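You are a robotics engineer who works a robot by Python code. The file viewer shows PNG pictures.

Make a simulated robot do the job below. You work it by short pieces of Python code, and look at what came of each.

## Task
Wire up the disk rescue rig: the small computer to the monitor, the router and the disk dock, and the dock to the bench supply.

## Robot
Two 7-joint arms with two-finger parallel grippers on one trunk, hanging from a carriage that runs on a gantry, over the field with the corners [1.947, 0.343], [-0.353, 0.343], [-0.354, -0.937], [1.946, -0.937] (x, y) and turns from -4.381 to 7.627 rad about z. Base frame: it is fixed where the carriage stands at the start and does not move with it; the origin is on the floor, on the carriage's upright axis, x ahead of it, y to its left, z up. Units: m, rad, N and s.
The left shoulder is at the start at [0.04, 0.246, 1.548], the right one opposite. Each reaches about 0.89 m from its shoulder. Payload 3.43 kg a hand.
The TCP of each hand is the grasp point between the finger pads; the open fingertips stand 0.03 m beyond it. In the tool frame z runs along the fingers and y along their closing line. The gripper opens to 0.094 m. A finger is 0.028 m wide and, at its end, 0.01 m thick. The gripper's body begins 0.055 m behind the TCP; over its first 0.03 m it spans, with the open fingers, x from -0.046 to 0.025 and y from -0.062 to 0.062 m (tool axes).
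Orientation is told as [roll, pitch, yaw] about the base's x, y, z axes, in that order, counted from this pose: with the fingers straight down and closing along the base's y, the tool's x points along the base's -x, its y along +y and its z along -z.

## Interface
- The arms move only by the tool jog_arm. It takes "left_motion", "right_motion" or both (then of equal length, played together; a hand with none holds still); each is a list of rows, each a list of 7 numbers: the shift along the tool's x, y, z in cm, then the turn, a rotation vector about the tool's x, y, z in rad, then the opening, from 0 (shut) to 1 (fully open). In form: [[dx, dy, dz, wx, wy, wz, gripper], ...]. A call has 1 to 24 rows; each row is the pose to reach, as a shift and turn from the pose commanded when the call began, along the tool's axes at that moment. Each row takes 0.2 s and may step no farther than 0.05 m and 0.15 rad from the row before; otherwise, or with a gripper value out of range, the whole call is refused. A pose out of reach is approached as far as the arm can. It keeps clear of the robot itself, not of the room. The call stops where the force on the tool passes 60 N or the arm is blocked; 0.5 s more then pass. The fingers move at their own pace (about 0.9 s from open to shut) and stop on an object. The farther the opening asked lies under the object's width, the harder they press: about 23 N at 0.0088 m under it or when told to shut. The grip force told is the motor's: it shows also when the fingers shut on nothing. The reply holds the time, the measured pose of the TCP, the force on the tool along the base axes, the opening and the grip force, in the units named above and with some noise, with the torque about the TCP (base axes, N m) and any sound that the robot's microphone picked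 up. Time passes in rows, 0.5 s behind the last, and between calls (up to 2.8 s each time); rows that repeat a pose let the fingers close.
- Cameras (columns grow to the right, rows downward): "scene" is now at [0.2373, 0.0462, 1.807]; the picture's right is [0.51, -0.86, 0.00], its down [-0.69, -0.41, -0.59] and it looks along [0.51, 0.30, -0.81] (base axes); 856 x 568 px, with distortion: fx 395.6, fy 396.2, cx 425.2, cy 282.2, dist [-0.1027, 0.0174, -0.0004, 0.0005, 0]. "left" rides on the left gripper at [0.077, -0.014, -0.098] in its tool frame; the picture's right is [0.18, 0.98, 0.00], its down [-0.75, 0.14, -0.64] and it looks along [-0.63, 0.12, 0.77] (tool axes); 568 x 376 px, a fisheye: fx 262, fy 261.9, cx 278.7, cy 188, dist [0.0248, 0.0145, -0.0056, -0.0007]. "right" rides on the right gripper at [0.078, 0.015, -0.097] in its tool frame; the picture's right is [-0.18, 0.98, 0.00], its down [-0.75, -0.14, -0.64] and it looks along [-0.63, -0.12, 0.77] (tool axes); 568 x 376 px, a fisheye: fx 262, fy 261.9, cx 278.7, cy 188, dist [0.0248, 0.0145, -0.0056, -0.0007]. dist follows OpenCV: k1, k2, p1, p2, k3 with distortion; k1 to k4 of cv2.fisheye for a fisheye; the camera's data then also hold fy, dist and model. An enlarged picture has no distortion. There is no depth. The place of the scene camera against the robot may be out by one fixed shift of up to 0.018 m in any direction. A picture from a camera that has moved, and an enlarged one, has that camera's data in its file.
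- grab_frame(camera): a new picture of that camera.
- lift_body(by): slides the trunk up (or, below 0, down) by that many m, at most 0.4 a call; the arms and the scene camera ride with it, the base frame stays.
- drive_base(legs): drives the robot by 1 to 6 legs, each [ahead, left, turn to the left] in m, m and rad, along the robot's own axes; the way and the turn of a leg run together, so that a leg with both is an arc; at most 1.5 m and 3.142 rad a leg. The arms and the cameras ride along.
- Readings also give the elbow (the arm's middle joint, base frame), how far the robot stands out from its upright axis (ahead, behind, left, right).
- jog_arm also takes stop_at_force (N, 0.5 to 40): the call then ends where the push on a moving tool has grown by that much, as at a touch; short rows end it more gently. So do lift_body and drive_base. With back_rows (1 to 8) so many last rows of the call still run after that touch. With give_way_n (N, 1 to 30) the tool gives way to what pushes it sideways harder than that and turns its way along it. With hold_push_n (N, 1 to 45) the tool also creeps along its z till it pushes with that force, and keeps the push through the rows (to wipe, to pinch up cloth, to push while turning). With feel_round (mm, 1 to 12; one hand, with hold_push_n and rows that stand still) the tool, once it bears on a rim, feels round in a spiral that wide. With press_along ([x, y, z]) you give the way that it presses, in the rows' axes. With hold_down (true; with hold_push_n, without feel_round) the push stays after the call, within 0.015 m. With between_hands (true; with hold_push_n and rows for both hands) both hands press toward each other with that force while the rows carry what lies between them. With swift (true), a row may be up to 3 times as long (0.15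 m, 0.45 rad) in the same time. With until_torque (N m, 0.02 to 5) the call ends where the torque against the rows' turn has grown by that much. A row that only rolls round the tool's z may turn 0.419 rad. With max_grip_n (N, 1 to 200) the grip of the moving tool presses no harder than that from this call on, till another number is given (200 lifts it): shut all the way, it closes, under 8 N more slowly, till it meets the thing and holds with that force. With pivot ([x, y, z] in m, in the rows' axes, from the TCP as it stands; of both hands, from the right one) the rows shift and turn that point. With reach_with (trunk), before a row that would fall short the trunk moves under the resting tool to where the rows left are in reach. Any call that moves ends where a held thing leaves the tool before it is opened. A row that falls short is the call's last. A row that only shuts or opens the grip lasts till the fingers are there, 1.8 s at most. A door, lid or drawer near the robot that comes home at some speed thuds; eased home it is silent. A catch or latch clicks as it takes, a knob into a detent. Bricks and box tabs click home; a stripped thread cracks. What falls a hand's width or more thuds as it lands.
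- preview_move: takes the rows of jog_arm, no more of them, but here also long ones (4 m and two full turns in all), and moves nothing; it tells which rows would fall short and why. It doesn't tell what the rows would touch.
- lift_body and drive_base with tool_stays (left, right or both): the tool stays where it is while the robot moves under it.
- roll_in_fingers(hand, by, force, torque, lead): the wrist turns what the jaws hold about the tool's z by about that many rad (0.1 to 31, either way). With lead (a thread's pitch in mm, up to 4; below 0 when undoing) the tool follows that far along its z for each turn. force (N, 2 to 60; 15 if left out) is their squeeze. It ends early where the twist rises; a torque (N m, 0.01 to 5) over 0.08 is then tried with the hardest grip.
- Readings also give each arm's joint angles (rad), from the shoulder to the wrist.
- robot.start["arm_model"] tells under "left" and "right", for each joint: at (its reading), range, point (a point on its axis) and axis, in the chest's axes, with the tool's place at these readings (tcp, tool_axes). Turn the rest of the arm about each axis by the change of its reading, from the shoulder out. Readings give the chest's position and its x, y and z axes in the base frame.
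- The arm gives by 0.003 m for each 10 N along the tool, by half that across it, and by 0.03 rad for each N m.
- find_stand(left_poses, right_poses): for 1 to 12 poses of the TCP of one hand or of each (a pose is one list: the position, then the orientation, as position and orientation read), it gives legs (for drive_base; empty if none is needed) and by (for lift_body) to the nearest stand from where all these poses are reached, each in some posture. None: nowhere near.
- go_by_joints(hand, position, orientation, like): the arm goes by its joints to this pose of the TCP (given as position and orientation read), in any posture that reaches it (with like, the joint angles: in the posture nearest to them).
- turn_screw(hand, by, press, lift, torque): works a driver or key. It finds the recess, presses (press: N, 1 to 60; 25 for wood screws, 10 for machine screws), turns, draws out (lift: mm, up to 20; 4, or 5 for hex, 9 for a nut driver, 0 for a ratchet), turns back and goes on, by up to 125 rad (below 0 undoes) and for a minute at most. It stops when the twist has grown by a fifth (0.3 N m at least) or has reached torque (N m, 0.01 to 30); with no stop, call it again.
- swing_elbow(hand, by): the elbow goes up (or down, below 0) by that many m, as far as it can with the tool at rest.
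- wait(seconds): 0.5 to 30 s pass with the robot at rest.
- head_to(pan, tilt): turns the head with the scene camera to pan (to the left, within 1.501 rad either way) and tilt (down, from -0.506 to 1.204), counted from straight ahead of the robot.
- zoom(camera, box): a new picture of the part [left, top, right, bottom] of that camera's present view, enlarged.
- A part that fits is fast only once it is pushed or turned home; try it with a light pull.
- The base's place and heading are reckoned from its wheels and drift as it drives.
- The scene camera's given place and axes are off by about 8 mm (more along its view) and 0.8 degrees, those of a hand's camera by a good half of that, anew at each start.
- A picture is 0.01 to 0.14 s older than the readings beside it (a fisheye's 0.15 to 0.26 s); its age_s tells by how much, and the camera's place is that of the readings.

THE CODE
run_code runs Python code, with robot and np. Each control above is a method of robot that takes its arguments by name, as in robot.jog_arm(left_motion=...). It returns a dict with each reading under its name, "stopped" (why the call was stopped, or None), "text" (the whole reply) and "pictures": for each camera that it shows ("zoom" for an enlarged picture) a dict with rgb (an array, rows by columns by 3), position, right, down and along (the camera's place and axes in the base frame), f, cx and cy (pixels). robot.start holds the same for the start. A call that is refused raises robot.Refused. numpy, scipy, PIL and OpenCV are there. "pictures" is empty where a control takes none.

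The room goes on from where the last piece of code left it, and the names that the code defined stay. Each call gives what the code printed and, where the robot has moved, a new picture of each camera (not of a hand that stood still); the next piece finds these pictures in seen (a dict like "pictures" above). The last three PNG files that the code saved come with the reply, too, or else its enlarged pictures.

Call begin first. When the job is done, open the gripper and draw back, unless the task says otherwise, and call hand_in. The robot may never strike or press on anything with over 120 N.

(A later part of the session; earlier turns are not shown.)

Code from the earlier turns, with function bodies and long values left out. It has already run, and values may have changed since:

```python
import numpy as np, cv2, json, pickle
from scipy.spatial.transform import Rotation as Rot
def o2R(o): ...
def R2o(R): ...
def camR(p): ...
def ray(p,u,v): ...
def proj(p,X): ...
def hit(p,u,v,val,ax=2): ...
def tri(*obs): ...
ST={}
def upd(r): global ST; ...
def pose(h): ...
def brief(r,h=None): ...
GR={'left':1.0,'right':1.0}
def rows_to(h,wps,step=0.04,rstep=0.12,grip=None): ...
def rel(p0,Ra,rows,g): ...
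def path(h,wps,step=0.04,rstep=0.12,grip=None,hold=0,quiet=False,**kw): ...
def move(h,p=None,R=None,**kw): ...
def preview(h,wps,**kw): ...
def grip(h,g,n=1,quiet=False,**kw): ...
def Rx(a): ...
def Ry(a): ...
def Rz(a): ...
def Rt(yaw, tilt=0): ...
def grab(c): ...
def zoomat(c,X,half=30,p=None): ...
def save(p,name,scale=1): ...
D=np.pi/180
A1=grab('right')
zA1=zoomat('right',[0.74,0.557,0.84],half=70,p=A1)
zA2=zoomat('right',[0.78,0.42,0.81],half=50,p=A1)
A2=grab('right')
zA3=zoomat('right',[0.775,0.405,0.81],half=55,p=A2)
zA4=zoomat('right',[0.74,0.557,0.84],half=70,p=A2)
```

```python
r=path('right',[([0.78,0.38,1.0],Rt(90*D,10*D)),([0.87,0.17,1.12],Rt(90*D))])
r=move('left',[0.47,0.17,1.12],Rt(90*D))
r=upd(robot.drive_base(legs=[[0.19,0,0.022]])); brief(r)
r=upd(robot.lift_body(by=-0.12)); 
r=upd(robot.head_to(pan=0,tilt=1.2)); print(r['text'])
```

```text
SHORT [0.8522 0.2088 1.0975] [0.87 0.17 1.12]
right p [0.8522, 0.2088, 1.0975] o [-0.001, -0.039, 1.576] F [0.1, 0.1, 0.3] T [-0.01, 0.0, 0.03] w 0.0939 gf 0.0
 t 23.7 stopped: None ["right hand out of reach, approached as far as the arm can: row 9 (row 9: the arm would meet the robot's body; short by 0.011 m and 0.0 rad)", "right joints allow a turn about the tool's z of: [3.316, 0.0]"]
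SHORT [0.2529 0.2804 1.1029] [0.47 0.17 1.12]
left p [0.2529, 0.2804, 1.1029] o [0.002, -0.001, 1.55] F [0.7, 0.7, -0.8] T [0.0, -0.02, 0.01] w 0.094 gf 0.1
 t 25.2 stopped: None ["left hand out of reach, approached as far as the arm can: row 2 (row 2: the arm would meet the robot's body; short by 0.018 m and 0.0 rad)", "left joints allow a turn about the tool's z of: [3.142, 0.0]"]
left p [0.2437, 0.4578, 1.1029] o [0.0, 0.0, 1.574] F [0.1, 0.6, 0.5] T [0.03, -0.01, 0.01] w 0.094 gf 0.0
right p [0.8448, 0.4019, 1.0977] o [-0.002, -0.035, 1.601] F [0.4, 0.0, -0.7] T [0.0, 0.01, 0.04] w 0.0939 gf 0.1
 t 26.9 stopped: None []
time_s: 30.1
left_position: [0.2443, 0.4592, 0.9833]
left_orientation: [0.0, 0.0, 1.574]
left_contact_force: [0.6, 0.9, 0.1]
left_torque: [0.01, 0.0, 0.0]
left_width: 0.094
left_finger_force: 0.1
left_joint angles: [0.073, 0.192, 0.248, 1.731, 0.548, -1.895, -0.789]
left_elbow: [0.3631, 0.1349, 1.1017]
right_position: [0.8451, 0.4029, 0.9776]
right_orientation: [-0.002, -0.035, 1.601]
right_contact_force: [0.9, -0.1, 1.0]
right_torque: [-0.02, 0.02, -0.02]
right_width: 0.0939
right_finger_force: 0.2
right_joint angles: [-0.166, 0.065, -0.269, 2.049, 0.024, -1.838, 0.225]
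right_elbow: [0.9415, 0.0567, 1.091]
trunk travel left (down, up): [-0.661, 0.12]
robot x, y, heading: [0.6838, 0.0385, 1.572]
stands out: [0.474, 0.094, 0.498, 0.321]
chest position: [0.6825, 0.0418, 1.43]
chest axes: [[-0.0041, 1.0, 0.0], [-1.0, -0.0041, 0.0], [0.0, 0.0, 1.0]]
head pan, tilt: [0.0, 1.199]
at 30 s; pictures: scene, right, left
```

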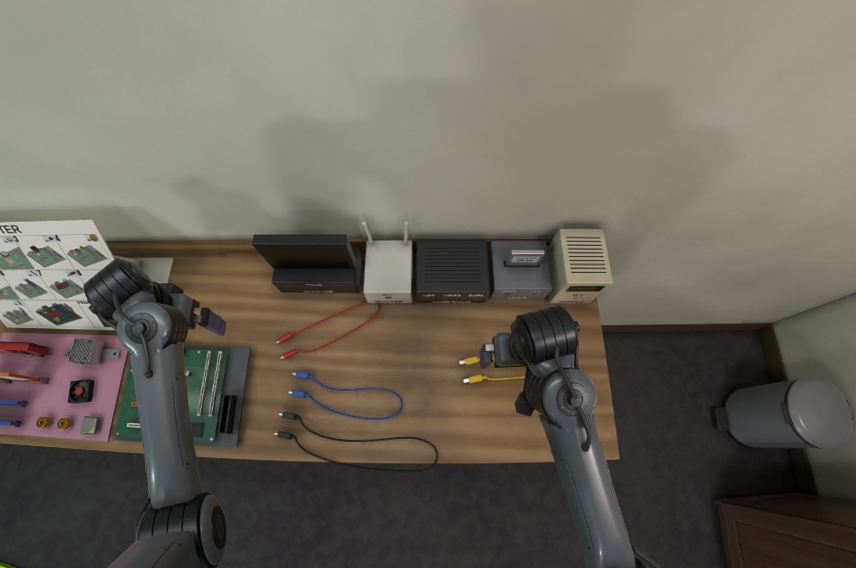

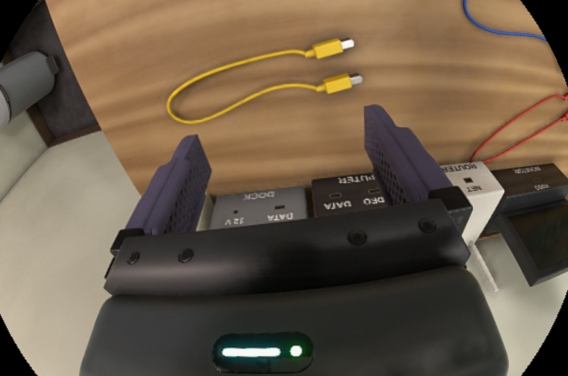

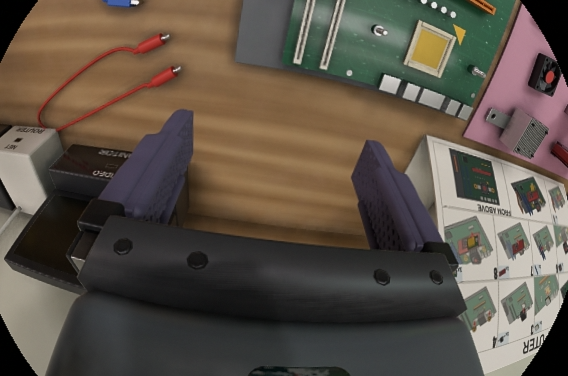

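```python
lib3=r'''
class Abort(Exception): pass
def path(h,wps,step=0.04,rstep=0.12,grip=None,hold=0,quiet=False,soft=False,**kw):
    rows,g=rows_to(h,wps,step,rstep,grip); GR[h]=g
    rows+= [rows[-1]]*hold
    p0,Ra=pose(h)
    while rows:
        ch,rows=rows[:24],rows[24:]
        r=upd(robot.jog_arm(**{h+'_motion':rel(p0,Ra,ch,g)},**kw))
        p0,Ra=ch[-1]
        bad=r['stopped'] or 'out of reach' in r['text'] or np.linalg.norm(pose(h)[0]-p0)>0.01
        if bad:
            if soft: break
            brief(r,h); raise Abort('short/stopped')
    if not quiet: brief(r,h)
    return r
def tag(p,c,r):
    p=dict(p); p['cam']=c
    if c!='scene':
        p['tp']=np.array(ST[c+'_position']); p['tR']=o2R(ST[c+'_orientation'])
    return p
def grab(c):
    r=robot.grab_frame(camera=c); return tag(r['pictures'][c],c,r)
def zoomat(c,X,half=30,p=None):
    p=p or grab(c); u,v=proj(p,X)[0]; H,W=p['rgb'].shape[:2]
    hw=half*1.5 if c=='scene' else half
    u=min(max(u,hw),W-hw); v=min(max(v,half),H-half)
    r=robot.zoom(camera=c,box=[int(round(u-hw)),int(round(v-half)),int(round(u+hw)),int(round(v+half))])
    return tag(r['pictures']['zoom'],c,r)
'''
open('lib3.py','w').write(lib3); exec(lib3)
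preview('left',[([0.34,0.40,0.95],Rt(60*D,0)),([0.36,0.32,0.92],Rt(0*D,10*D))])
preview('left',[([0.40,0.38,0.92],Rt(90*D,0))])
preview('right',[([0.55,0.33,0.95],Rt(180*D,20*D)),([0.40,0.265,0.83],Rt(180*D,20*D))])
```

```text
every row is in reach
left hand would fall short: row 1, 2, 3, 4, 5 (row 1: the arm would meet the robot's body; short by 0.009 m and 0.0 rad; another posture of the arm reaches the last pose; with reach_with the robot looks for a place from which the rows are in reach)
right hand would fall short: row 13, 14, 15, 16, 20 (row 13: the arm would meet the robot's body; short by 0.015 m and 0.07 rad; the last pose is in reach with the trunk moved by -0.1 m; with reach_with the robot looks for a place from which the rows are in reach)
at 30 s; pictures: scene
```

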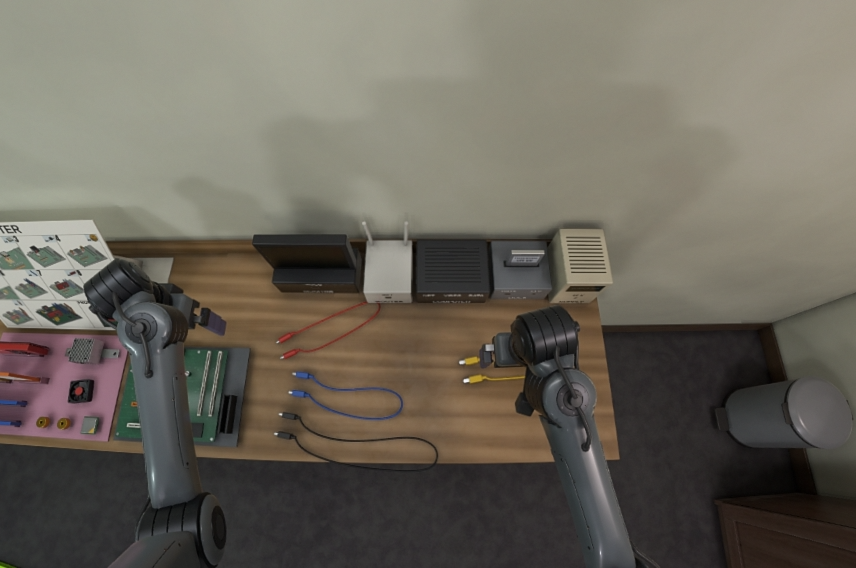

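```python
r=path('left',[([0.34,0.40,0.95],Rt(60*D,0)),([0.36,0.32,0.92],Rt(0*D,10*D))])
B1=grab('left')
zB1=zoomat('left',[0.39,0.28,0.81],half=55,p=B1)
zB2=zoomat('left',[0.41,0.37,0.81],half=55,p=B1)
print(ST['left_joint angles'])
```

```text
left p [0.3607, 0.3198, 0.9208] o [0.001, -0.175, -0.001] F [-0.8, 0.0, -0.9] T [0.02, -0.01, 0.01] w 0.094 gf 0.0
 t 33.9 stopped: None ["left joints allow a turn about the tool's z of: [0.0, -1.745]"]
[-0.314, -0.216, 0.354, 2.051, 0.4, -1.766, -2.375]
at 34 s; pictures: scene, left, 046_zoom.png, 047_zoom.png
```

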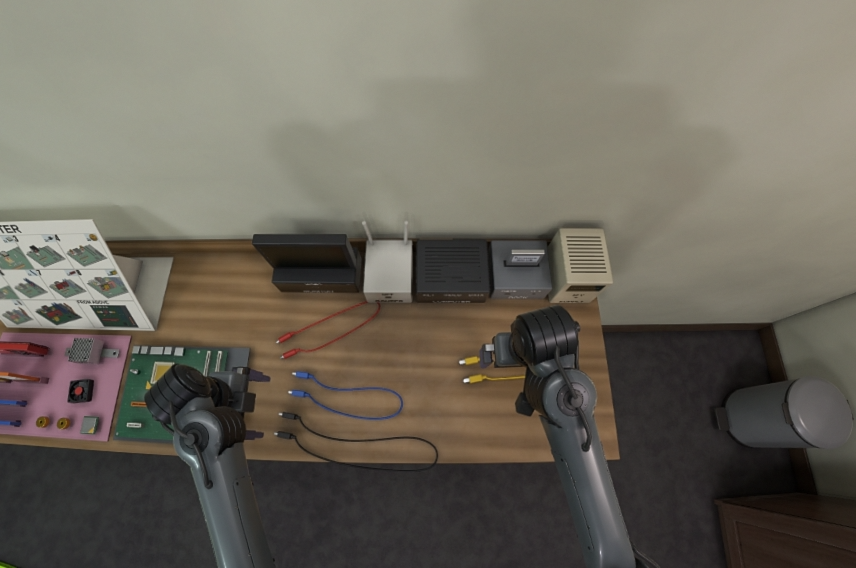

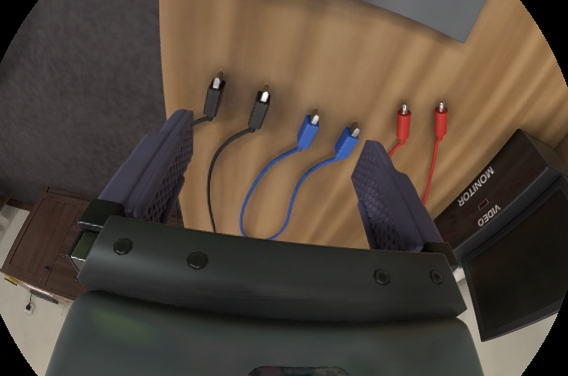

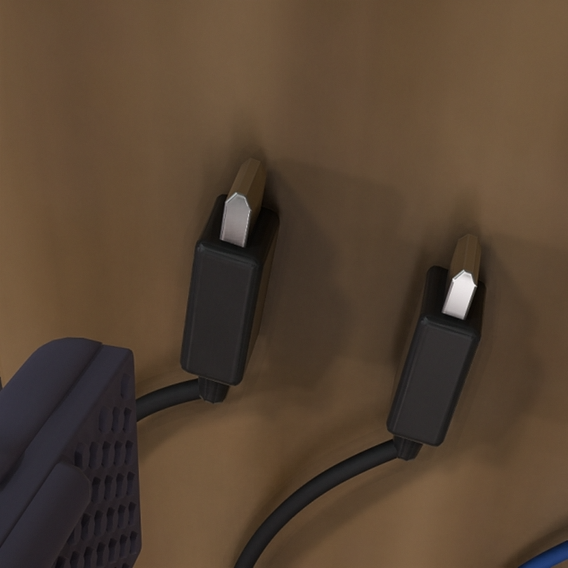

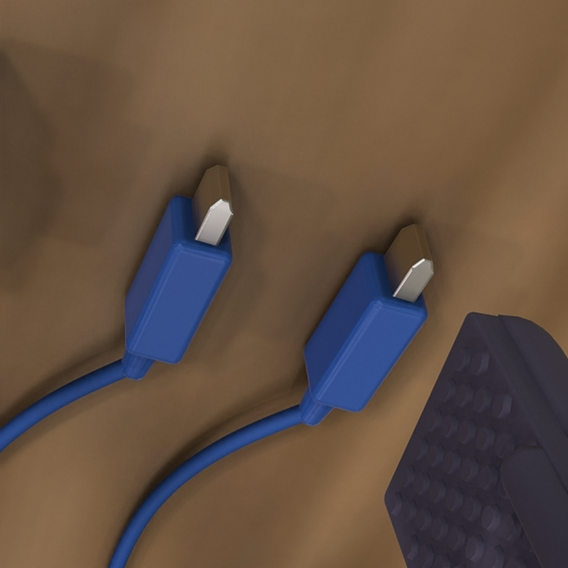

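```python
r=move('left',[0.33,0.36,0.98],Rt(20*D,10*D))
C=np.array([0.743,0.557,0.832])
viewsR=[([0.80,0.44,0.92],90,15),([0.75,0.47,0.89],90,25),([0.72,0.45,0.88],75,35),([0.78,0.47,0.89],115,25),([0.84,0.46,0.90],135,25),([0.76,0.48,0.93],110,5),([0.72,0.49,0.91],70,5),([0.68,0.47,0.90],55,20),([0.74,0.40,0.88],90,30)]
ok=[]
for p,y,t in viewsR:
    print(p,y,t,end=' '); preview('right',[(p,Rt(y*D,t*D))])
```

```text
left p [0.3292, 0.3602, 0.9799] o [0.002, -0.174, 0.346] F [-0.9, 0.7, -0.1] T [0.01, 0.0, 0.02] w 0.094 gf 0.1
 t 34.9 stopped: None ["left joints allow a turn about the tool's z of: [1.047, -1.222]"]
[0.8, 0.44, 0.92] 90 15 every row is in reach
[0.75, 0.47, 0.89] 90 25 every row is in reach
[0.72, 0.45, 0.88] 75 35 every row is in reach
[0.78, 0.47, 0.89] 115 25 every row is in reach
[0.84, 0.46, 0.9] 135 25 every row is in reach
[0.76, 0.48, 0.93] 110 5 every row is in reach
[0.72, 0.49, 0.91] 70 5 every row is in reach
[0.68, 0.47, 0.9] 55 20 every row is in reach
[0.74, 0.4, 0.88] 90 30 every row is in reach
at 35 s; pictures: scene, left
```

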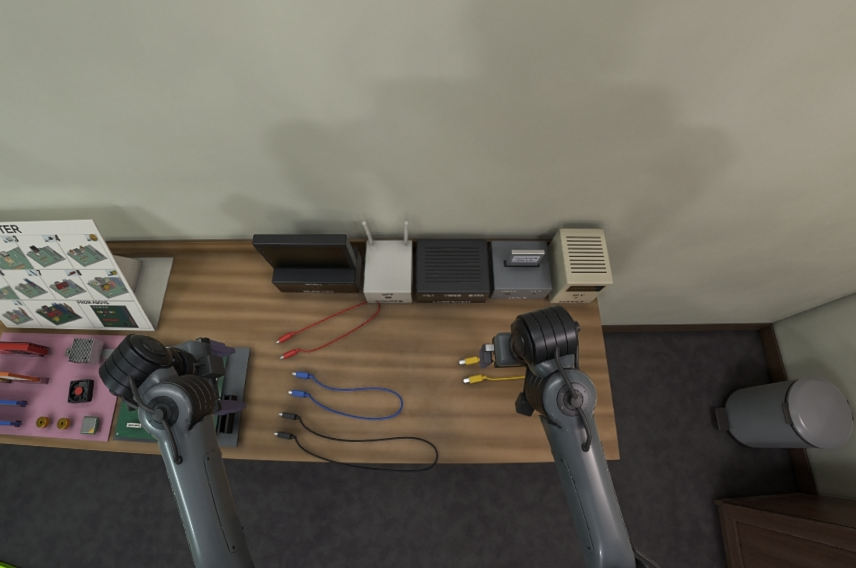

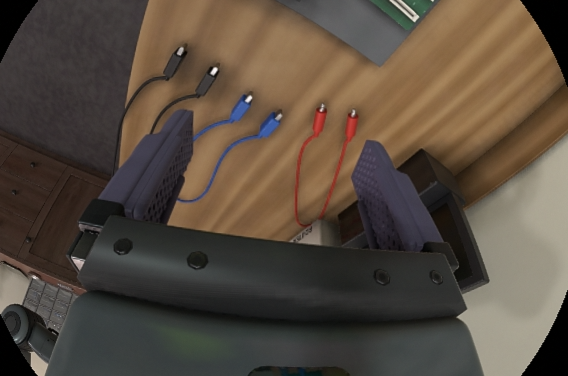

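```python
CR=[]
for p,y,t in viewsR:
    r=move('right',p,Rt(y*D,t*D),quiet=True,hold=1)
    upd(robot.wait(seconds=0.5))
    w=grab('right'); z=zoomat('right',C,half=85,p=w); CR.append((w,z))
def ortho(p,x0,x1,z0,z1,y,res=0.0002):
    xs=np.arange(x0,x1,res); zs=np.arange(z1,z0,-res)
    X,Z=np.meshgrid(xs,zs); P=np.c_[X.ravel(),np.full(X.size,y),Z.ravel()]
    uv=proj(p,P).astype(np.float32).reshape(len(zs),len(xs),2)
    return cv2.remap(p['rgb'],uv[...,0],uv[...,1],cv2.INTER_CUBIC)
ims=[ortho(z,0.655,0.83,0.785,0.875,0.557,0.0004) for w,z in CR]
save(np.vstack([np.hstack(ims[i*3:i*3+3]) for i in range(3)]),'o.png')
```

```text
at 52 s; pictures: scene, right, o.png
```

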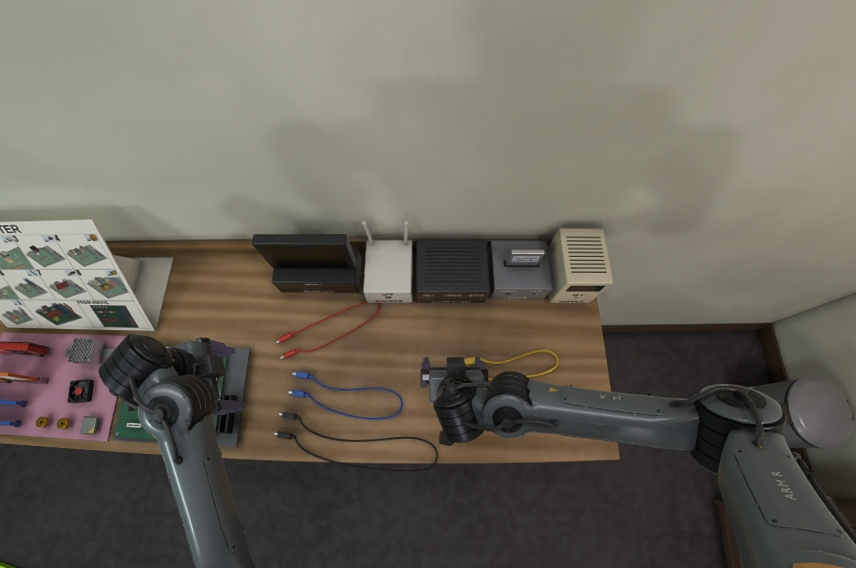

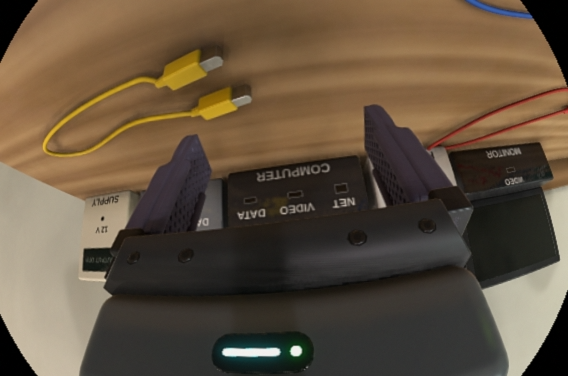

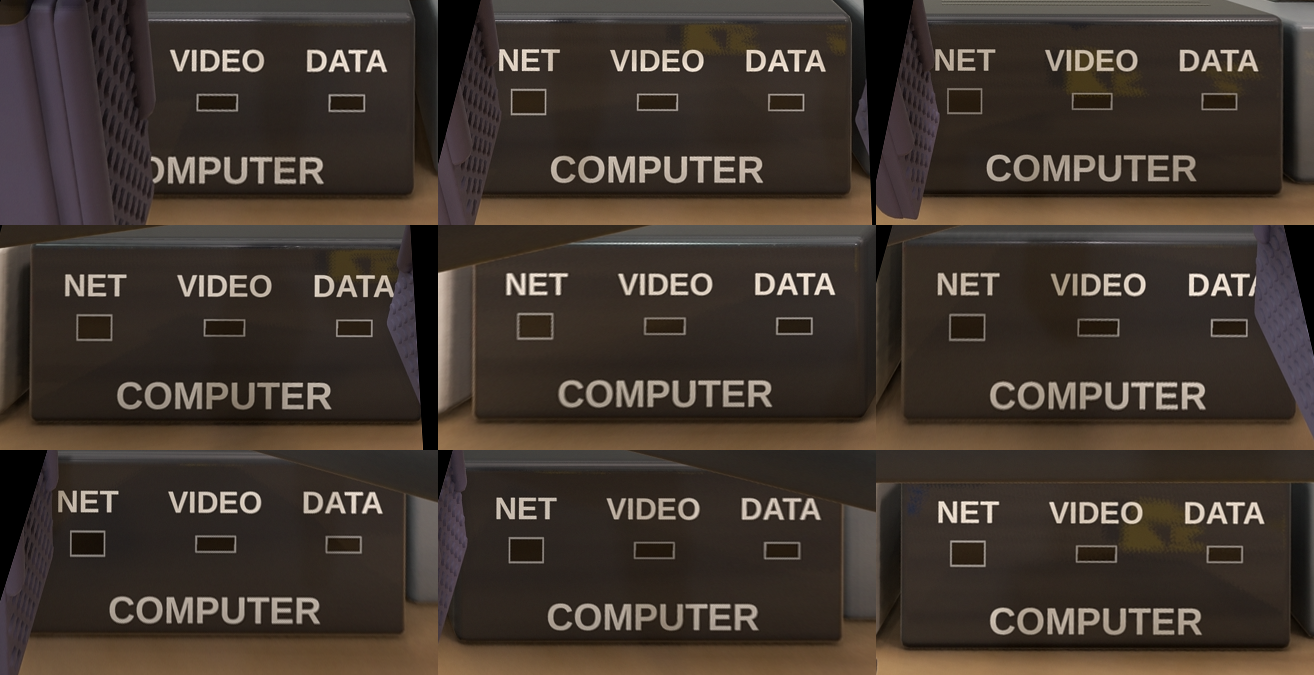

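```python
from scipy.optimize import least_squares
lib4=r'''
CAL={'left':np.zeros(6),'right':np.zeros(6)}
def cor(p,c=None):
    if p.get('cam','scene')=='scene': return p
    c=CAL[p['cam']] if c is None else c
    q=dict(p); T=p['tR']; M=T@Rot.from_rotvec(c[3:]).as_matrix()@T.T
    q['position']=np.array(p['position'])+T@c[:3]
    for k in('right','down','along'): q[k]=M@np.array(p[k])
    return q
def ortho(p,x0,x1,z0,z1,y,res=0.0002):
    xs=np.arange(x0,x1,res); zs=np.arange(z1,z0,-res)
    X,Z=np.meshgrid(xs,zs); P=np.c_[X.ravel(),np.full(X.size,y),Z.ravel()]
    uv=proj(p,P).astype(np.float32).reshape(len(zs),len(xs),2)
    return cv2.remap(p['rgb'],uv[...,0],uv[...,1],cv2.INTER_CUBIC)
def gray(a): return cv2.GaussianBlur(cv2.cvtColor(a,cv2.COLOR_RGB2GRAY).astype(np.float32),(0,0),1.2)
def match(T,I):
    s=cv2.matchTemplate(I,T,cv2.TM_CCOEFF_NORMED); _,m,_,(u,v)=cv2.minMaxLoc(s)
    if not(0<u<s.shape[1]-1 and 0<v<s.shape[0]-1): return 0,0,0
    du=0.5*(s[v,u-1]-s[v,u+1])/(s[v,u-1]-2*m+s[v,u+1]); dv=0.5*(s[v-1,u]-s[v+1,u])/(s[v-1,u]-2*m+s[v+1,u])
    return m,u+du+(T.shape[1]-1)/2,v+dv+(T.shape[0]-1)/2
'''
open('lib4.py','w').write(lib4); exec(lib4)
res=0.0002;x0,x1,z0,z1=0.645,0.84,0.775,0.885
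ref=gray(ortho(CR[1][1],x0,x1,z0,z1,0.557))
# patch centres in ref (world guess)
def w2p(x,z): return int(round((x-x0)/res)),int(round((z1-z)/res))
cent=[(0.6912,0.8342),(0.7428,0.8342),(0.7942,0.8342),(0.6925,0.8505),(0.734,0.8505),(0.752,0.8505),(0.787,0.8505),(0.802,0.8505),(0.71,0.807),(0.732,0.807),(0.754,0.807),(0.776,0.807)]
def observe(pics,y=0.557,thr=0.85,sr=45):
    obs=[]
    for i,z in enumerate(pics):
        I=gray(ortho(z,x0,x1,z0,z1,y))
        for j,(x,zz) in enumerate(cent):
            u,v=w2p(x,zz); T=ref[v-36:v+37,u-50:u+51]
            sub=I[v-36-sr:v+37+sr,u-50-sr:u+51+sr]
            m,a,b=match(T,sub)
            if m>thr:
                a+=u-50-sr;b+=v-36-sr
                uv=proj(z,[x0+a*res,y,z1-b*res])[0]; obs.append((z,j,uv,i))
    return obs
obsR=observe([z for w,z in CR]); print(len(obsR))
def resid(x,obs,cams=('right',),prior=True):
    cal={c:x[6*k:6*k+6] for k,c in enumerate(cams)}; P=x[6*len(cams):].reshape(-1,3); out=[]
    for z,j,uv,i in obs:
        q=cor(z,cal[z['cam']]); o,d=ray(q,*uv); e=P[j]-o; e=e-d*(d@e); out+=list(e*1000)
    if prior:
        for c in cal.values(): out+=list(c[:3]/0.004*0.2)+list(c[3:]/0.008*0.2)
    return np.array(out)
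xi=np.r_[np.zeros(6),np.array([[x,0.557,z] for x,z in cent]).ravel()]
s=least_squares(resid,xi,args=(obsR,),x_scale=0.001,loss='soft_l1',f_scale=0.5)
print(s.x[:6]); print(s.x[6:].reshape(-1,3)); e=resid(s.x,obsR,prior=False).reshape(-1,3); print('rms',np.sqrt((e**2).sum(1).mean()))
for i in range(9): 
    m=[k for k,o in enumerate(obsR) if o[3]==i]; print(i,len(m),e[m].mean(0),e[m].std(0))
```

```text
104
[-0.0033 -0.0032  0.0062 -0.0052 -0.0149 -0.0038]
[[0.6938 0.5592 0.8359]
 [0.7443 0.5598 0.8355]
 [0.7949 0.5603 0.8352]
 [0.6949 0.5597 0.8517]
 [0.7357 0.5601 0.8514]
 [0.7534 0.5603 0.8513]
 [0.788  0.5606 0.8511]
 [0.8029 0.561  0.851 ]
 [0.7121 0.5598 0.8092]
 [0.7336 0.56   0.809 ]
 [0.7552 0.5603 0.8088]
 [0.7769 0.5605 0.8085]]
rms 0.6083239581104042
0 9 [0.0331 0.1748 0.2318] [0.0659 0.0382 0.0629]
1 12 [ 0.0017 -0.0035  0.0562] [0.1625 0.0424 0.088 ]
2 12 [ 0.4333 -0.3158 -0.385 ] [0.2507 0.2065 0.2127]
3 12 [-0.4829  0.0231  0.2945] [0.0975 0.1274 0.1352]
4 12 [-0.0202 -0.2967 -0.4791] [0.0902 0.06   0.2253]
5 11 [0.3383 0.379  0.2264] [0.2556 0.1247 0.2082]
6 12 [ 0.1063 -0.5771 -0.4659] [0.0449 0.1644 0.0873]
7 12 [-0.5257  0.5438  0.1514] [0.0542 0.0848 0.2797]
8 12 [0.1197 0.0656 0.2351] [0.0617 0.0544 0.0758]
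at 52 s; pictures: none, as the robot has not moved
```

```python
CAL['right']=s.x[:6].copy()
print(ST['right_joint angles'],ST['right_elbow'])
r=path('right',[([0.80,0.42,0.95],Rt(100*D,15*D)),([1.0,0.40,0.98],Rt(110*D,10*D))])
print(ST['right_joint angles'],ST['right_elbow'])
r=move('left',[0.55,0.42,0.95],Rt(55*D,15*D))
viewsL=[([0.64,0.46,0.90],45,25),([0.70,0.47,0.89],65,25),([0.73,0.47,0.89],90,25),([0.76,0.45,0.88],105,35),([0.76,0.49,0.91],105,5),([0.72,0.48,0.93],70,5),([0.66,0.48,0.88],40,35),([0.72,0.41,0.88],85,28)]
for p,y,t in viewsL:
    print(p,y,t,end=' '); preview('left',[(p,Rt(y*D,t*D))])
```

```text
[0.651, 0.531, -1.648, 1.813, -0.311, -1.264, 1.93] [1.07, 0.2674, 1.1825]
right p [1.0002, 0.4028, 0.9788] o [0.006, -0.175, 1.92] F [1.2, 0.9, -0.1] T [0.0, -0.01, 0.01] w 0.0939 gf 0.0
 t 54.5 stopped: None ["right joints allow a turn about the tool's z of: [1.222, -4.887]"]
[0.661, 1.204, -1.155, 2.059, -1.105, -0.518, 1.859] [1.2343, 0.1847, 1.3187]
left p [0.5512, 0.4178, 0.9484] o [0.001, -0.262, 0.966] F [-1.0, -1.0, -0.4] T [-0.01, 0.0, 0.02] w 0.094 gf 0.1
 t 56.2 stopped: None ["left joints allow a turn about the tool's z of: [3.491, -4.538]"]
[0.64, 0.46, 0.9] 45 25 every row is in reach
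[0.7, 0.47, 0.89] 65 25 every row is in reach
[0.73, 0.47, 0.89] 90 25 every row is in reach
[0.76, 0.45, 0.88] 105 35 every row is in reach
[0.76, 0.49, 0.91] 105 5 left hand would fall short: row 8 (row 8: the arm would meet the robot's body; short by 0.008 m and 0.035 rad; another posture of the arm reaches the last pose; with reach_with the robot looks for a place from which the rows are in reach)
[0.72, 0.48, 0.93] 70 5 every row is in reach
[0.66, 0.48, 0.88] 40 35 every row is in reach
[0.72, 0.41, 0.88] 85 28 every row is in reach
at 56 s; pictures: scene, right, left
```

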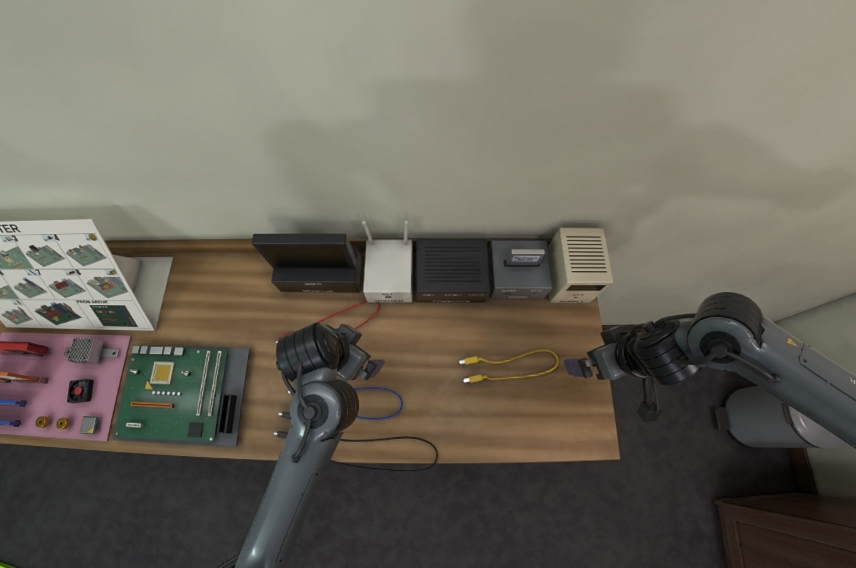

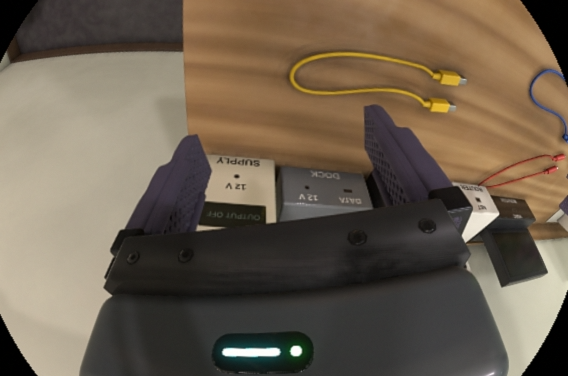

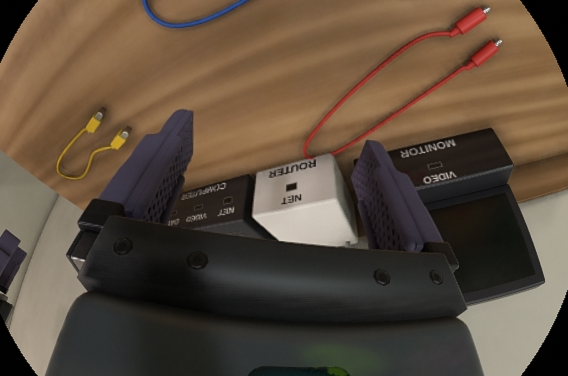

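```python
zr=zoomat('left',[0.57,0.557,0.80],half=45); save(zr,'red.png')
viewsL[4]=([0.74,0.48,0.91],95,12)
CL=[]
for p,y,t in viewsL:
    r=move('left',p,Rt(y*D,t*D),quiet=True,hold=1,soft=True)
    upd(robot.wait(seconds=0.5))
    w=grab('left'); z=zoomat('left',C,half=85,p=w); CL.append((w,z))
obsL=observe([z for w,z in CL]); print(len(obsL))
obsL=[(z,j,uv,i+9) for z,j,uv,i in obsL]
cams=('right','left')
xi=np.r_[s.x[:6],np.zeros(6),s.x[6:]]
s2=least_squares(resid,xi,args=(obsR+obsL,cams),x_scale=0.001,loss='soft_l1',f_scale=0.5)
print(s2.x[:6],s2.x[6:12]); print(s2.x[12:].reshape(-1,3)); e=resid(s2.x,obsR+obsL,cams,prior=False).reshape(-1,3); print('rms',np.sqrt((e**2).sum(1).mean()))
for i in range(17): 
    m=[k for k,o in enumerate(obsR+obsL) if o[3]==i]; print(i,len(m),e[m].mean(0),e[m].std(0))
```

```text
89
[-0.0044 -0.0026  0.0049 -0.0009 -0.0147 -0.0025] [-0.0047  0.0024  0.0111 -0.0018 -0.0115  0.0072]
[[0.6941 0.5604 0.8372]
 [0.7447 0.5606 0.8371]
 [0.7952 0.5608 0.837 ]
 [0.6952 0.5607 0.853 ]
 [0.7361 0.5609 0.8529]
 [0.7538 0.561  0.8529]
 [0.7883 0.5611 0.8529]
 [0.8032 0.5614 0.8528]
 [0.7125 0.5609 0.8105]
 [0.7341 0.561  0.8104]
 [0.7557 0.5611 0.8103]
 [0.7774 0.5612 0.8102]]
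rms 0.6307144221253551
0 9 [-0.0716  0.2337  0.3233] [0.0887 0.0423 0.0363]
1 12 [0.0304 0.0498 0.1248] [0.094  0.0315 0.0551]
2 12 [ 0.2356 -0.2145 -0.3142] [0.1791 0.1424 0.1616]
3 12 [-0.1668  0.1217  0.2493] [0.1732 0.0877 0.1773]
4 12 [ 0.2841 -0.1204 -0.6242] [0.1511 0.0559 0.2737]
5 11 [0.6719 0.3197 0.1192] [0.2579 0.0623 0.1848]
6 12 [-0.0795 -0.4862 -0.4525] [0.0275 0.1072 0.057 ]
7 12 [-0.932   0.9216  0.2196] [0.0261 0.0454 0.2988]
8 12 [-0.0556  0.0914  0.2403] [0.0372 0.0399 0.0764]
9 12 [0.1627 0.2209 0.5872] [0.0704 0.0547 0.1231]
10 12 [ 0.23   -0.0869  0.0296] [0.0225 0.0702 0.0496]
11 9 [-0.4759  0.0586  0.1716] [0.1305 0.0773 0.0401]
12 10 [-0.5797 -0.3455 -0.523 ] [0.0496 0.1099 0.0802]
13 10 [ 0.1043 -0.0074  0.0212] [0.1688 0.1033 0.1321]
14 12 [-0.0698  0.0358  0.0088] [0.0526 0.0839 0.0586]
15 12 [ 0.4964 -0.5985 -0.2008] [0.0511 0.1595 0.2013]
16 12 [-0.0919 -0.0331 -0.151 ] [0.0259 0.033  0.0823]
at 74 s; pictures: scene, left, red.png
```

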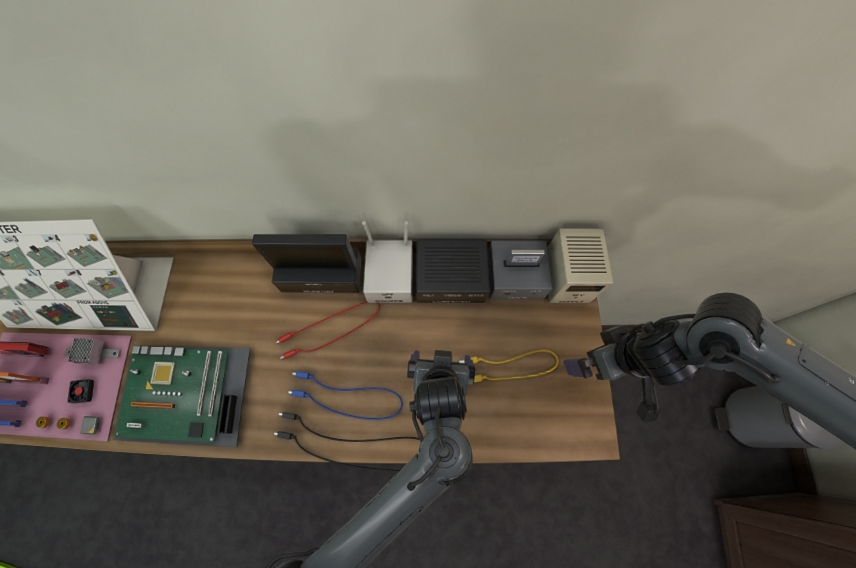

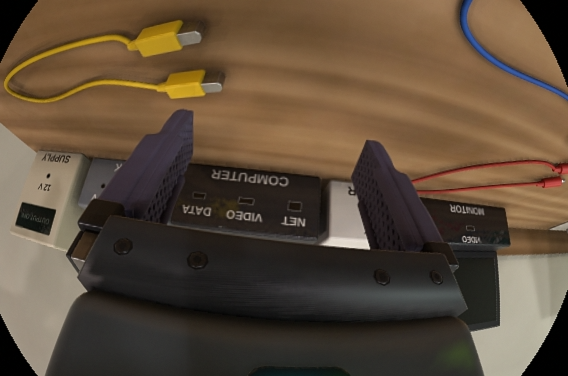

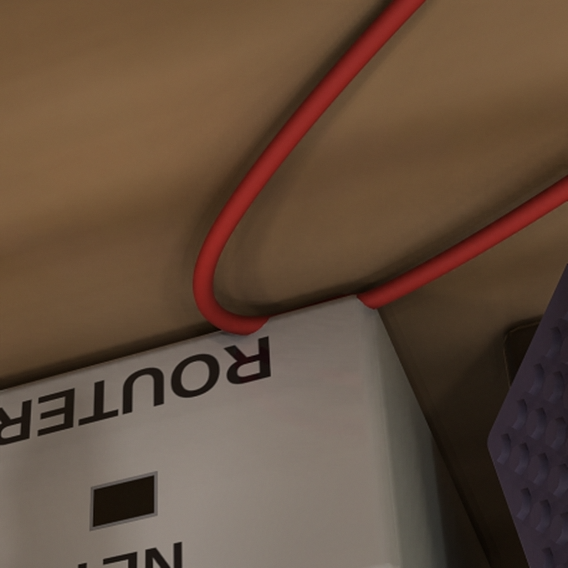

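```python
CAL['right']=s2.x[:6].copy(); CAL['left']=s2.x[6:12].copy()
pickle.dump(CAL,open('cal.pkl','wb'))
r=move('left',[0.52,0.44,0.93],Rt(100*D,15*D))
print(ST['left_joint angles'],ST['left_elbow'])
preview('left',[([0.44,0.36,0.90],Rt(180*D,0)),([0.40,0.30,0.89],Rt(180*D,0)),([0.40,0.30,0.83],Rt(180*D,0)),([0.40,0.265,0.83],Rt(180*D,0))])
print(robot.find_stand(left_poses=[[0.4,0.265,0.83,*R2o(Rt(180*D))],[0.43,0.56,0.86,*R2o(Rt(90*D,10*D))],[0.745,0.54,0.86,*R2o(Rt(90*D,10*D))]])['text'])
```

```text
left p [0.5198, 0.444, 0.9292] o [0.001, -0.262, 1.748] F [0.8, 0.2, 0.3] T [0.01, 0.0, -0.02] w 0.094 gf 0.1
 t 75.4 stopped: None ["left joints allow a turn about the tool's z of: [5.585, -3.665]"]
[-0.021, 0.134, -0.609, 1.817, 1.211, -1.477, -0.422] [0.4064, 0.0991, 1.0895]
every row is in reach
legs: []
by: -0.2
at 75 s; pictures: scene, left
```

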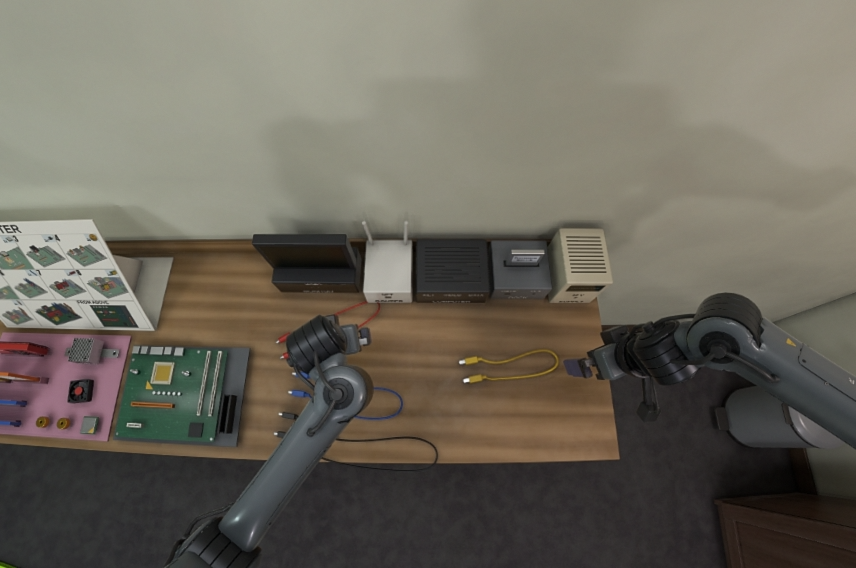

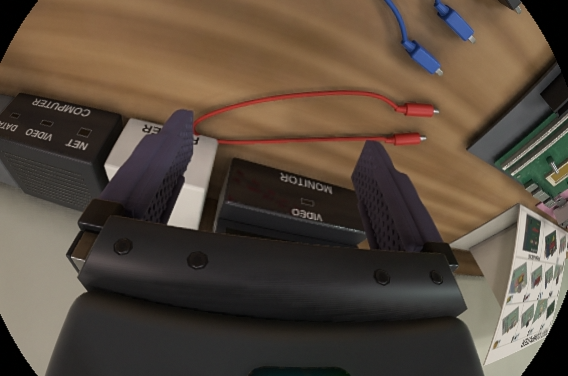

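```python
zM1=zoomat('left',[0.435,0.583,0.837],half=50); save(zM1,'m1.png')
r=move('left',[0.62,0.45,0.86],Rt(90*D,0),grip=0.1,hold=3)
r=move('left',[0.62,0.45,0.838],Rt(90*D,0),hold=1)
r=move('left',[0.62,0.45,0.815],Rt(90*D,0),step=0.0012,stop_at_force=3,soft=True)
r=upd(robot.wait(seconds=0.5)); brief(r,'left')
Tch=grab('left')
r=move('left',[0.62,0.45,0.88],Rt(90*D,0))
```

```text
left p [0.6203, 0.4485, 0.8632] o [-0.003, -0.008, 1.565] F [1.6, -0.6, -0.6] T [0.0, 0.01, 0.03] w 0.0102 gf 0.0
 t 76.9 stopped: None ["left joints allow a turn about the tool's z of: [6.109, -0.175]"]
left p [0.6208, 0.4503, 0.8371] o [0.005, 0.007, 1.578] F [-0.2, 0.0, 0.1] T [-0.01, 0.0, 0.02] w 0.0102 gf 0.1
 t 78.2 stopped: None ["left joints allow a turn about the tool's z of: [5.934, -0.175]"]
left p [0.6202, 0.4487, 0.8304] o [0.004, 0.006, 1.576] F [-0.6, 0.1, 0.1] T [0.03, 0.01, 0.01] w 0.0101 gf 0.0
 t 80.4 stopped: stopped in row 8 (left hand): the force on the tool changed by as much as was asked; the commanded pose now lies on the row's line, as far along as the tool got ["left joints allow a turn about the tool's z of: [5.934, -0.175]", "stopped in row 8 (left hand): the force on the tool changed by as much as was asked; the commanded pose now lies on the row's line, as far along as the tool got"]
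left p [0.6185, 0.4464, 0.83] o [0.004, 0.006, 1.576] F [0.5, -0.1, -0.6] T [-0.03, -0.02, -0.02] w 0.0102 gf 0.2
 t 80.9 stopped: None []
left p [0.6215, 0.4503, 0.8794] o [0.002, -0.004, 1.568] F [0.8, -0.7, -0.1] T [-0.01, -0.03, -0.01] w 0.0102 gf 0.1
 t 81.8 stopped: None ["left joints allow a turn about the tool's z of: [4.712, -1.047]"]
at 82 s; pictures: scene, left, m1.png
```

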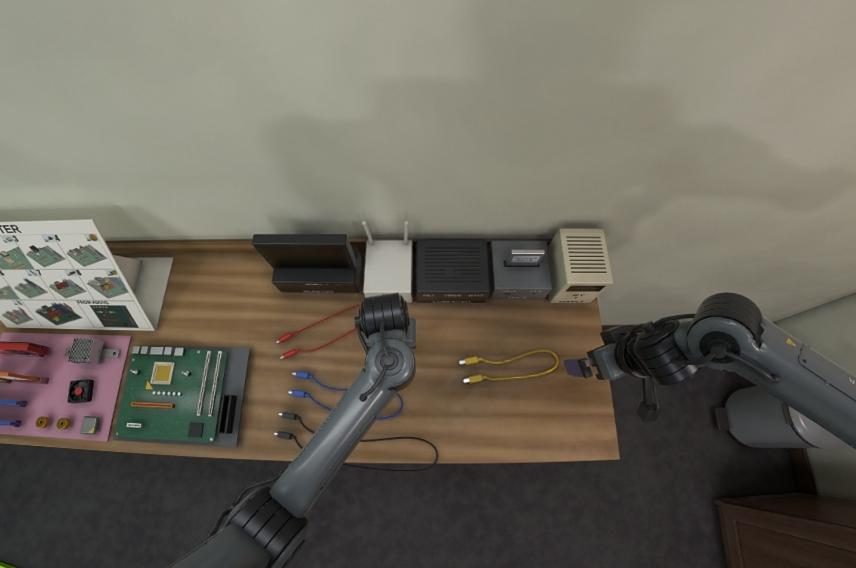

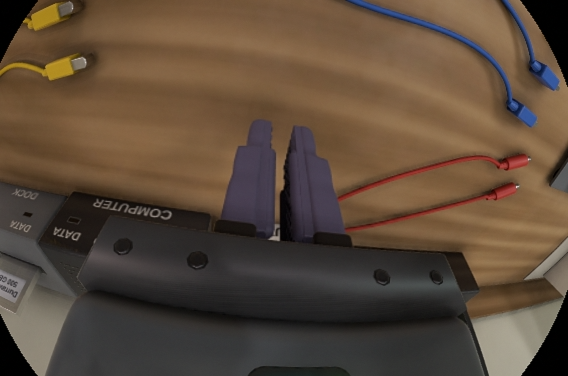

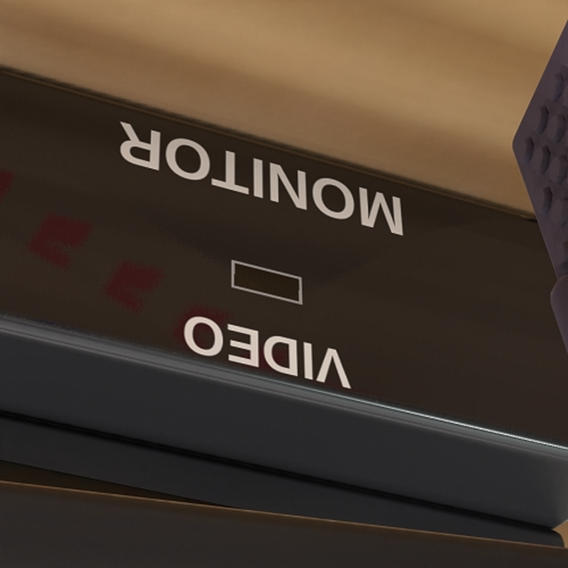

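```python
r=path('left',[([0.50,0.40,0.90],Rt(140*D,0)),([0.42,0.30,0.90],Rt(180*D,0))],grip=0.5)
for i in range(8):
    r=upd(robot.wait(seconds=0.5)); print(r['time_s'],r['left_position'],r['left_orientation'],r['chest position'],r['robot x, y, heading'],r['left_joint angles'],r['right_position'])
```

```text
left p [0.4211, 0.3004, 0.9055] o [0.0, 0.002, 3.139] F [0.2, 0.2, -0.2] T [0.01, 0.02, -0.01] w 0.0474 gf 0.0
 t 85.0 stopped: None ["left joints allow a turn about the tool's z of: [4.887, -2.269]"]
85.5 [0.4214, 0.3003, 0.9059] [0.0, 0.002, 3.137] [0.6824, 0.041, 1.4277] [0.6838, 0.0385, 1.572] [-0.377, 0.25, -0.353, 2.046, 1.22, -1.665, 0.766] [1.0005, 0.4025, 0.9788]
86.0 [0.4214, 0.3004, 0.9059] [0.0, 0.002, 3.137] [0.6824, 0.0411, 1.4277] [0.6838, 0.0385, 1.572] [-0.375, 0.25, -0.353, 2.046, 1.22, -1.665, 0.766] [1.0005, 0.4025, 0.9788]
86.5 [0.4214, 0.3004, 0.9059] [0.0, 0.002, 3.137] [0.6824, 0.0411, 1.4277] [0.6838, 0.0385, 1.572] [-0.375, 0.25, -0.353, 2.046, 1.22, -1.665, 0.766] [1.0005, 0.4025, 0.9788]
87.0 [0.4214, 0.3004, 0.9059] [0.0, 0.002, 3.137] [0.6824, 0.0411, 1.4277] [0.6838, 0.0385, 1.572] [-0.375, 0.25, -0.353, 2.046, 1.22, -1.665, 0.766] [1.0005, 0.4025, 0.9788]
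87.5 [0.4214, 0.3004, 0.9059] [0.0, 0.002, 3.137] [0.6824, 0.0411, 1.4277] [0.6838, 0.0385, 1.572] [-0.375, 0.25, -0.353, 2.046, 1.22, -1.665, 0.766] [1.0005, 0.4025, 0.9788]
88.0 [0.4214, 0.3004, 0.9059] [0.0, 0.002, 3.137] [0.6824, 0.0411, 1.4277] [0.6838, 0.0385, 1.572] [-0.375, 0.25, -0.353, 2.046, 1.22, -1.665, 0.766] [1.0005, 0.4025, 0.9788]
88.5 [0.4214, 0.3004, 0.9059] [0.0, 0.002, 3.137] [0.6824, 0.0411, 1.4277] [0.6838, 0.0385, 1.572] [-0.375, 0.25, -0.353, 2.046, 1.22, -1.665, 0.766] [1.0005, 0.4025, 0.9788]
89.0 [0.4214, 0.3004, 0.9059] [0.0, 0.002, 3.137] [0.6824, 0.0411, 1.4277] [0.6838, 0.0385, 1.572] [-0.375, 0.25, -0.353, 2.046, 1.22, -1.665, 0.766] [1.0005, 0.4025, 0.9788]
at 89 s; pictures: scene, left
```

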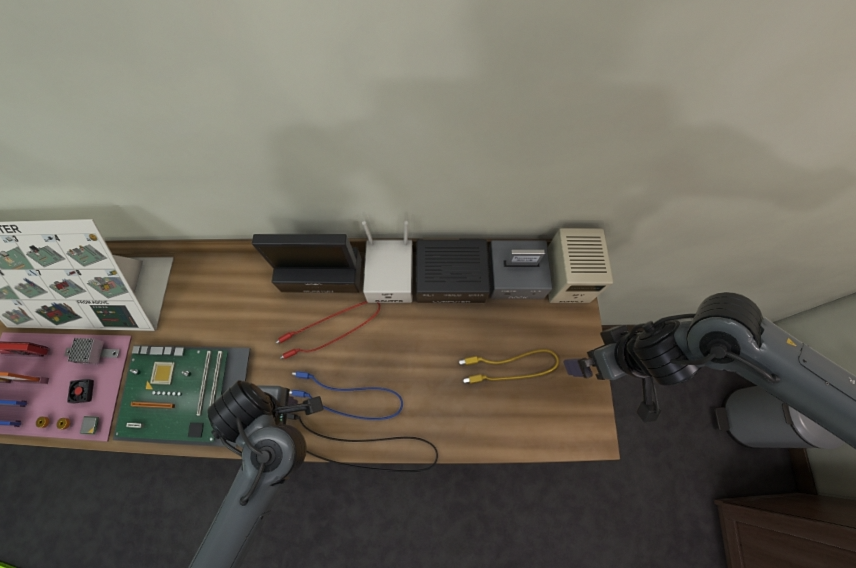

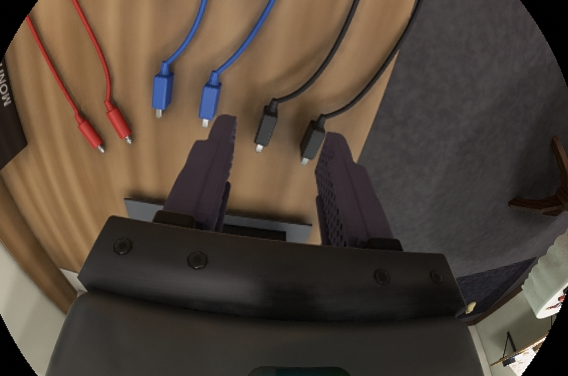

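```python
lib5=r'''
def settle(t=0.5): return upd(robot.wait(seconds=t))
def perr(h,p,R):
    p0,Ra=pose(h); return np.array(p)-p0, Rot.from_matrix(R@Ra.T).as_rotvec()
def fine(h,p,R,tol=0.0004,rtol=0.004,n=3,quiet=False,**kw):
    r=settle()
    for i in range(n):
        e,w=perr(h,p,R)
        if np.linalg.norm(e)<tol and np.linalg.norm(w)<rtol: break
        path(h,[(p,R)],hold=1,quiet=True,**kw); r=settle()
    if not quiet: brief(r,h)
    return r
def goto(h,p,R,tol=0.0004,rtol=0.004,n=3,**kw):
    move(h,p,R,quiet=True,**kw); return fine(h,p,R,tol,rtol,n)
def top(p,x0,x1,y0,y1,z,res=0.0002):
    xs=np.arange(x0,x1,res); ys=np.arange(y1,y0,-res)
    X,Y=np.meshgrid(xs,ys); P=np.c_[X.ravel(),Y.ravel(),np.full(X.size,z)]
    uv=proj(p,P).astype(np.float32).reshape(len(ys),len(xs),2)
    return cv2.remap(p['rgb'],uv[...,0],uv[...,1],cv2.INTER_CUBIC)
'''
open('lib5.py','w').write(lib5); exec(lib5)
goto('left',[0.37,0.285,0.90],Rt(180*D),grip=1.0)
zK1=zoomat('left',[0.395,0.285,0.81],half=48)
goto('left',[0.40,0.33,0.90],Rt(150*D))
zK2=zoomat('left',[0.395,0.285,0.81],half=48)
```

```text
left p [0.3702, 0.2844, 0.9003] o [-0.003, 0.004, 3.138] F [-0.5, -0.1, 0.3] T [0.0, -0.01, -0.03] w 0.0939 gf 0.1
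 t 94.2 stopped: None []
left p [0.4012, 0.3297, 0.8984] o [0.003, 0.001, 2.615] F [0.3, -0.2, -0.5] T [-0.02, 0.02, -0.02] w 0.0939 gf 0.1
 t 99.3 stopped: None []
at 99 s; pictures: scene, left, 175_zoom.png, 185_zoom.png
```

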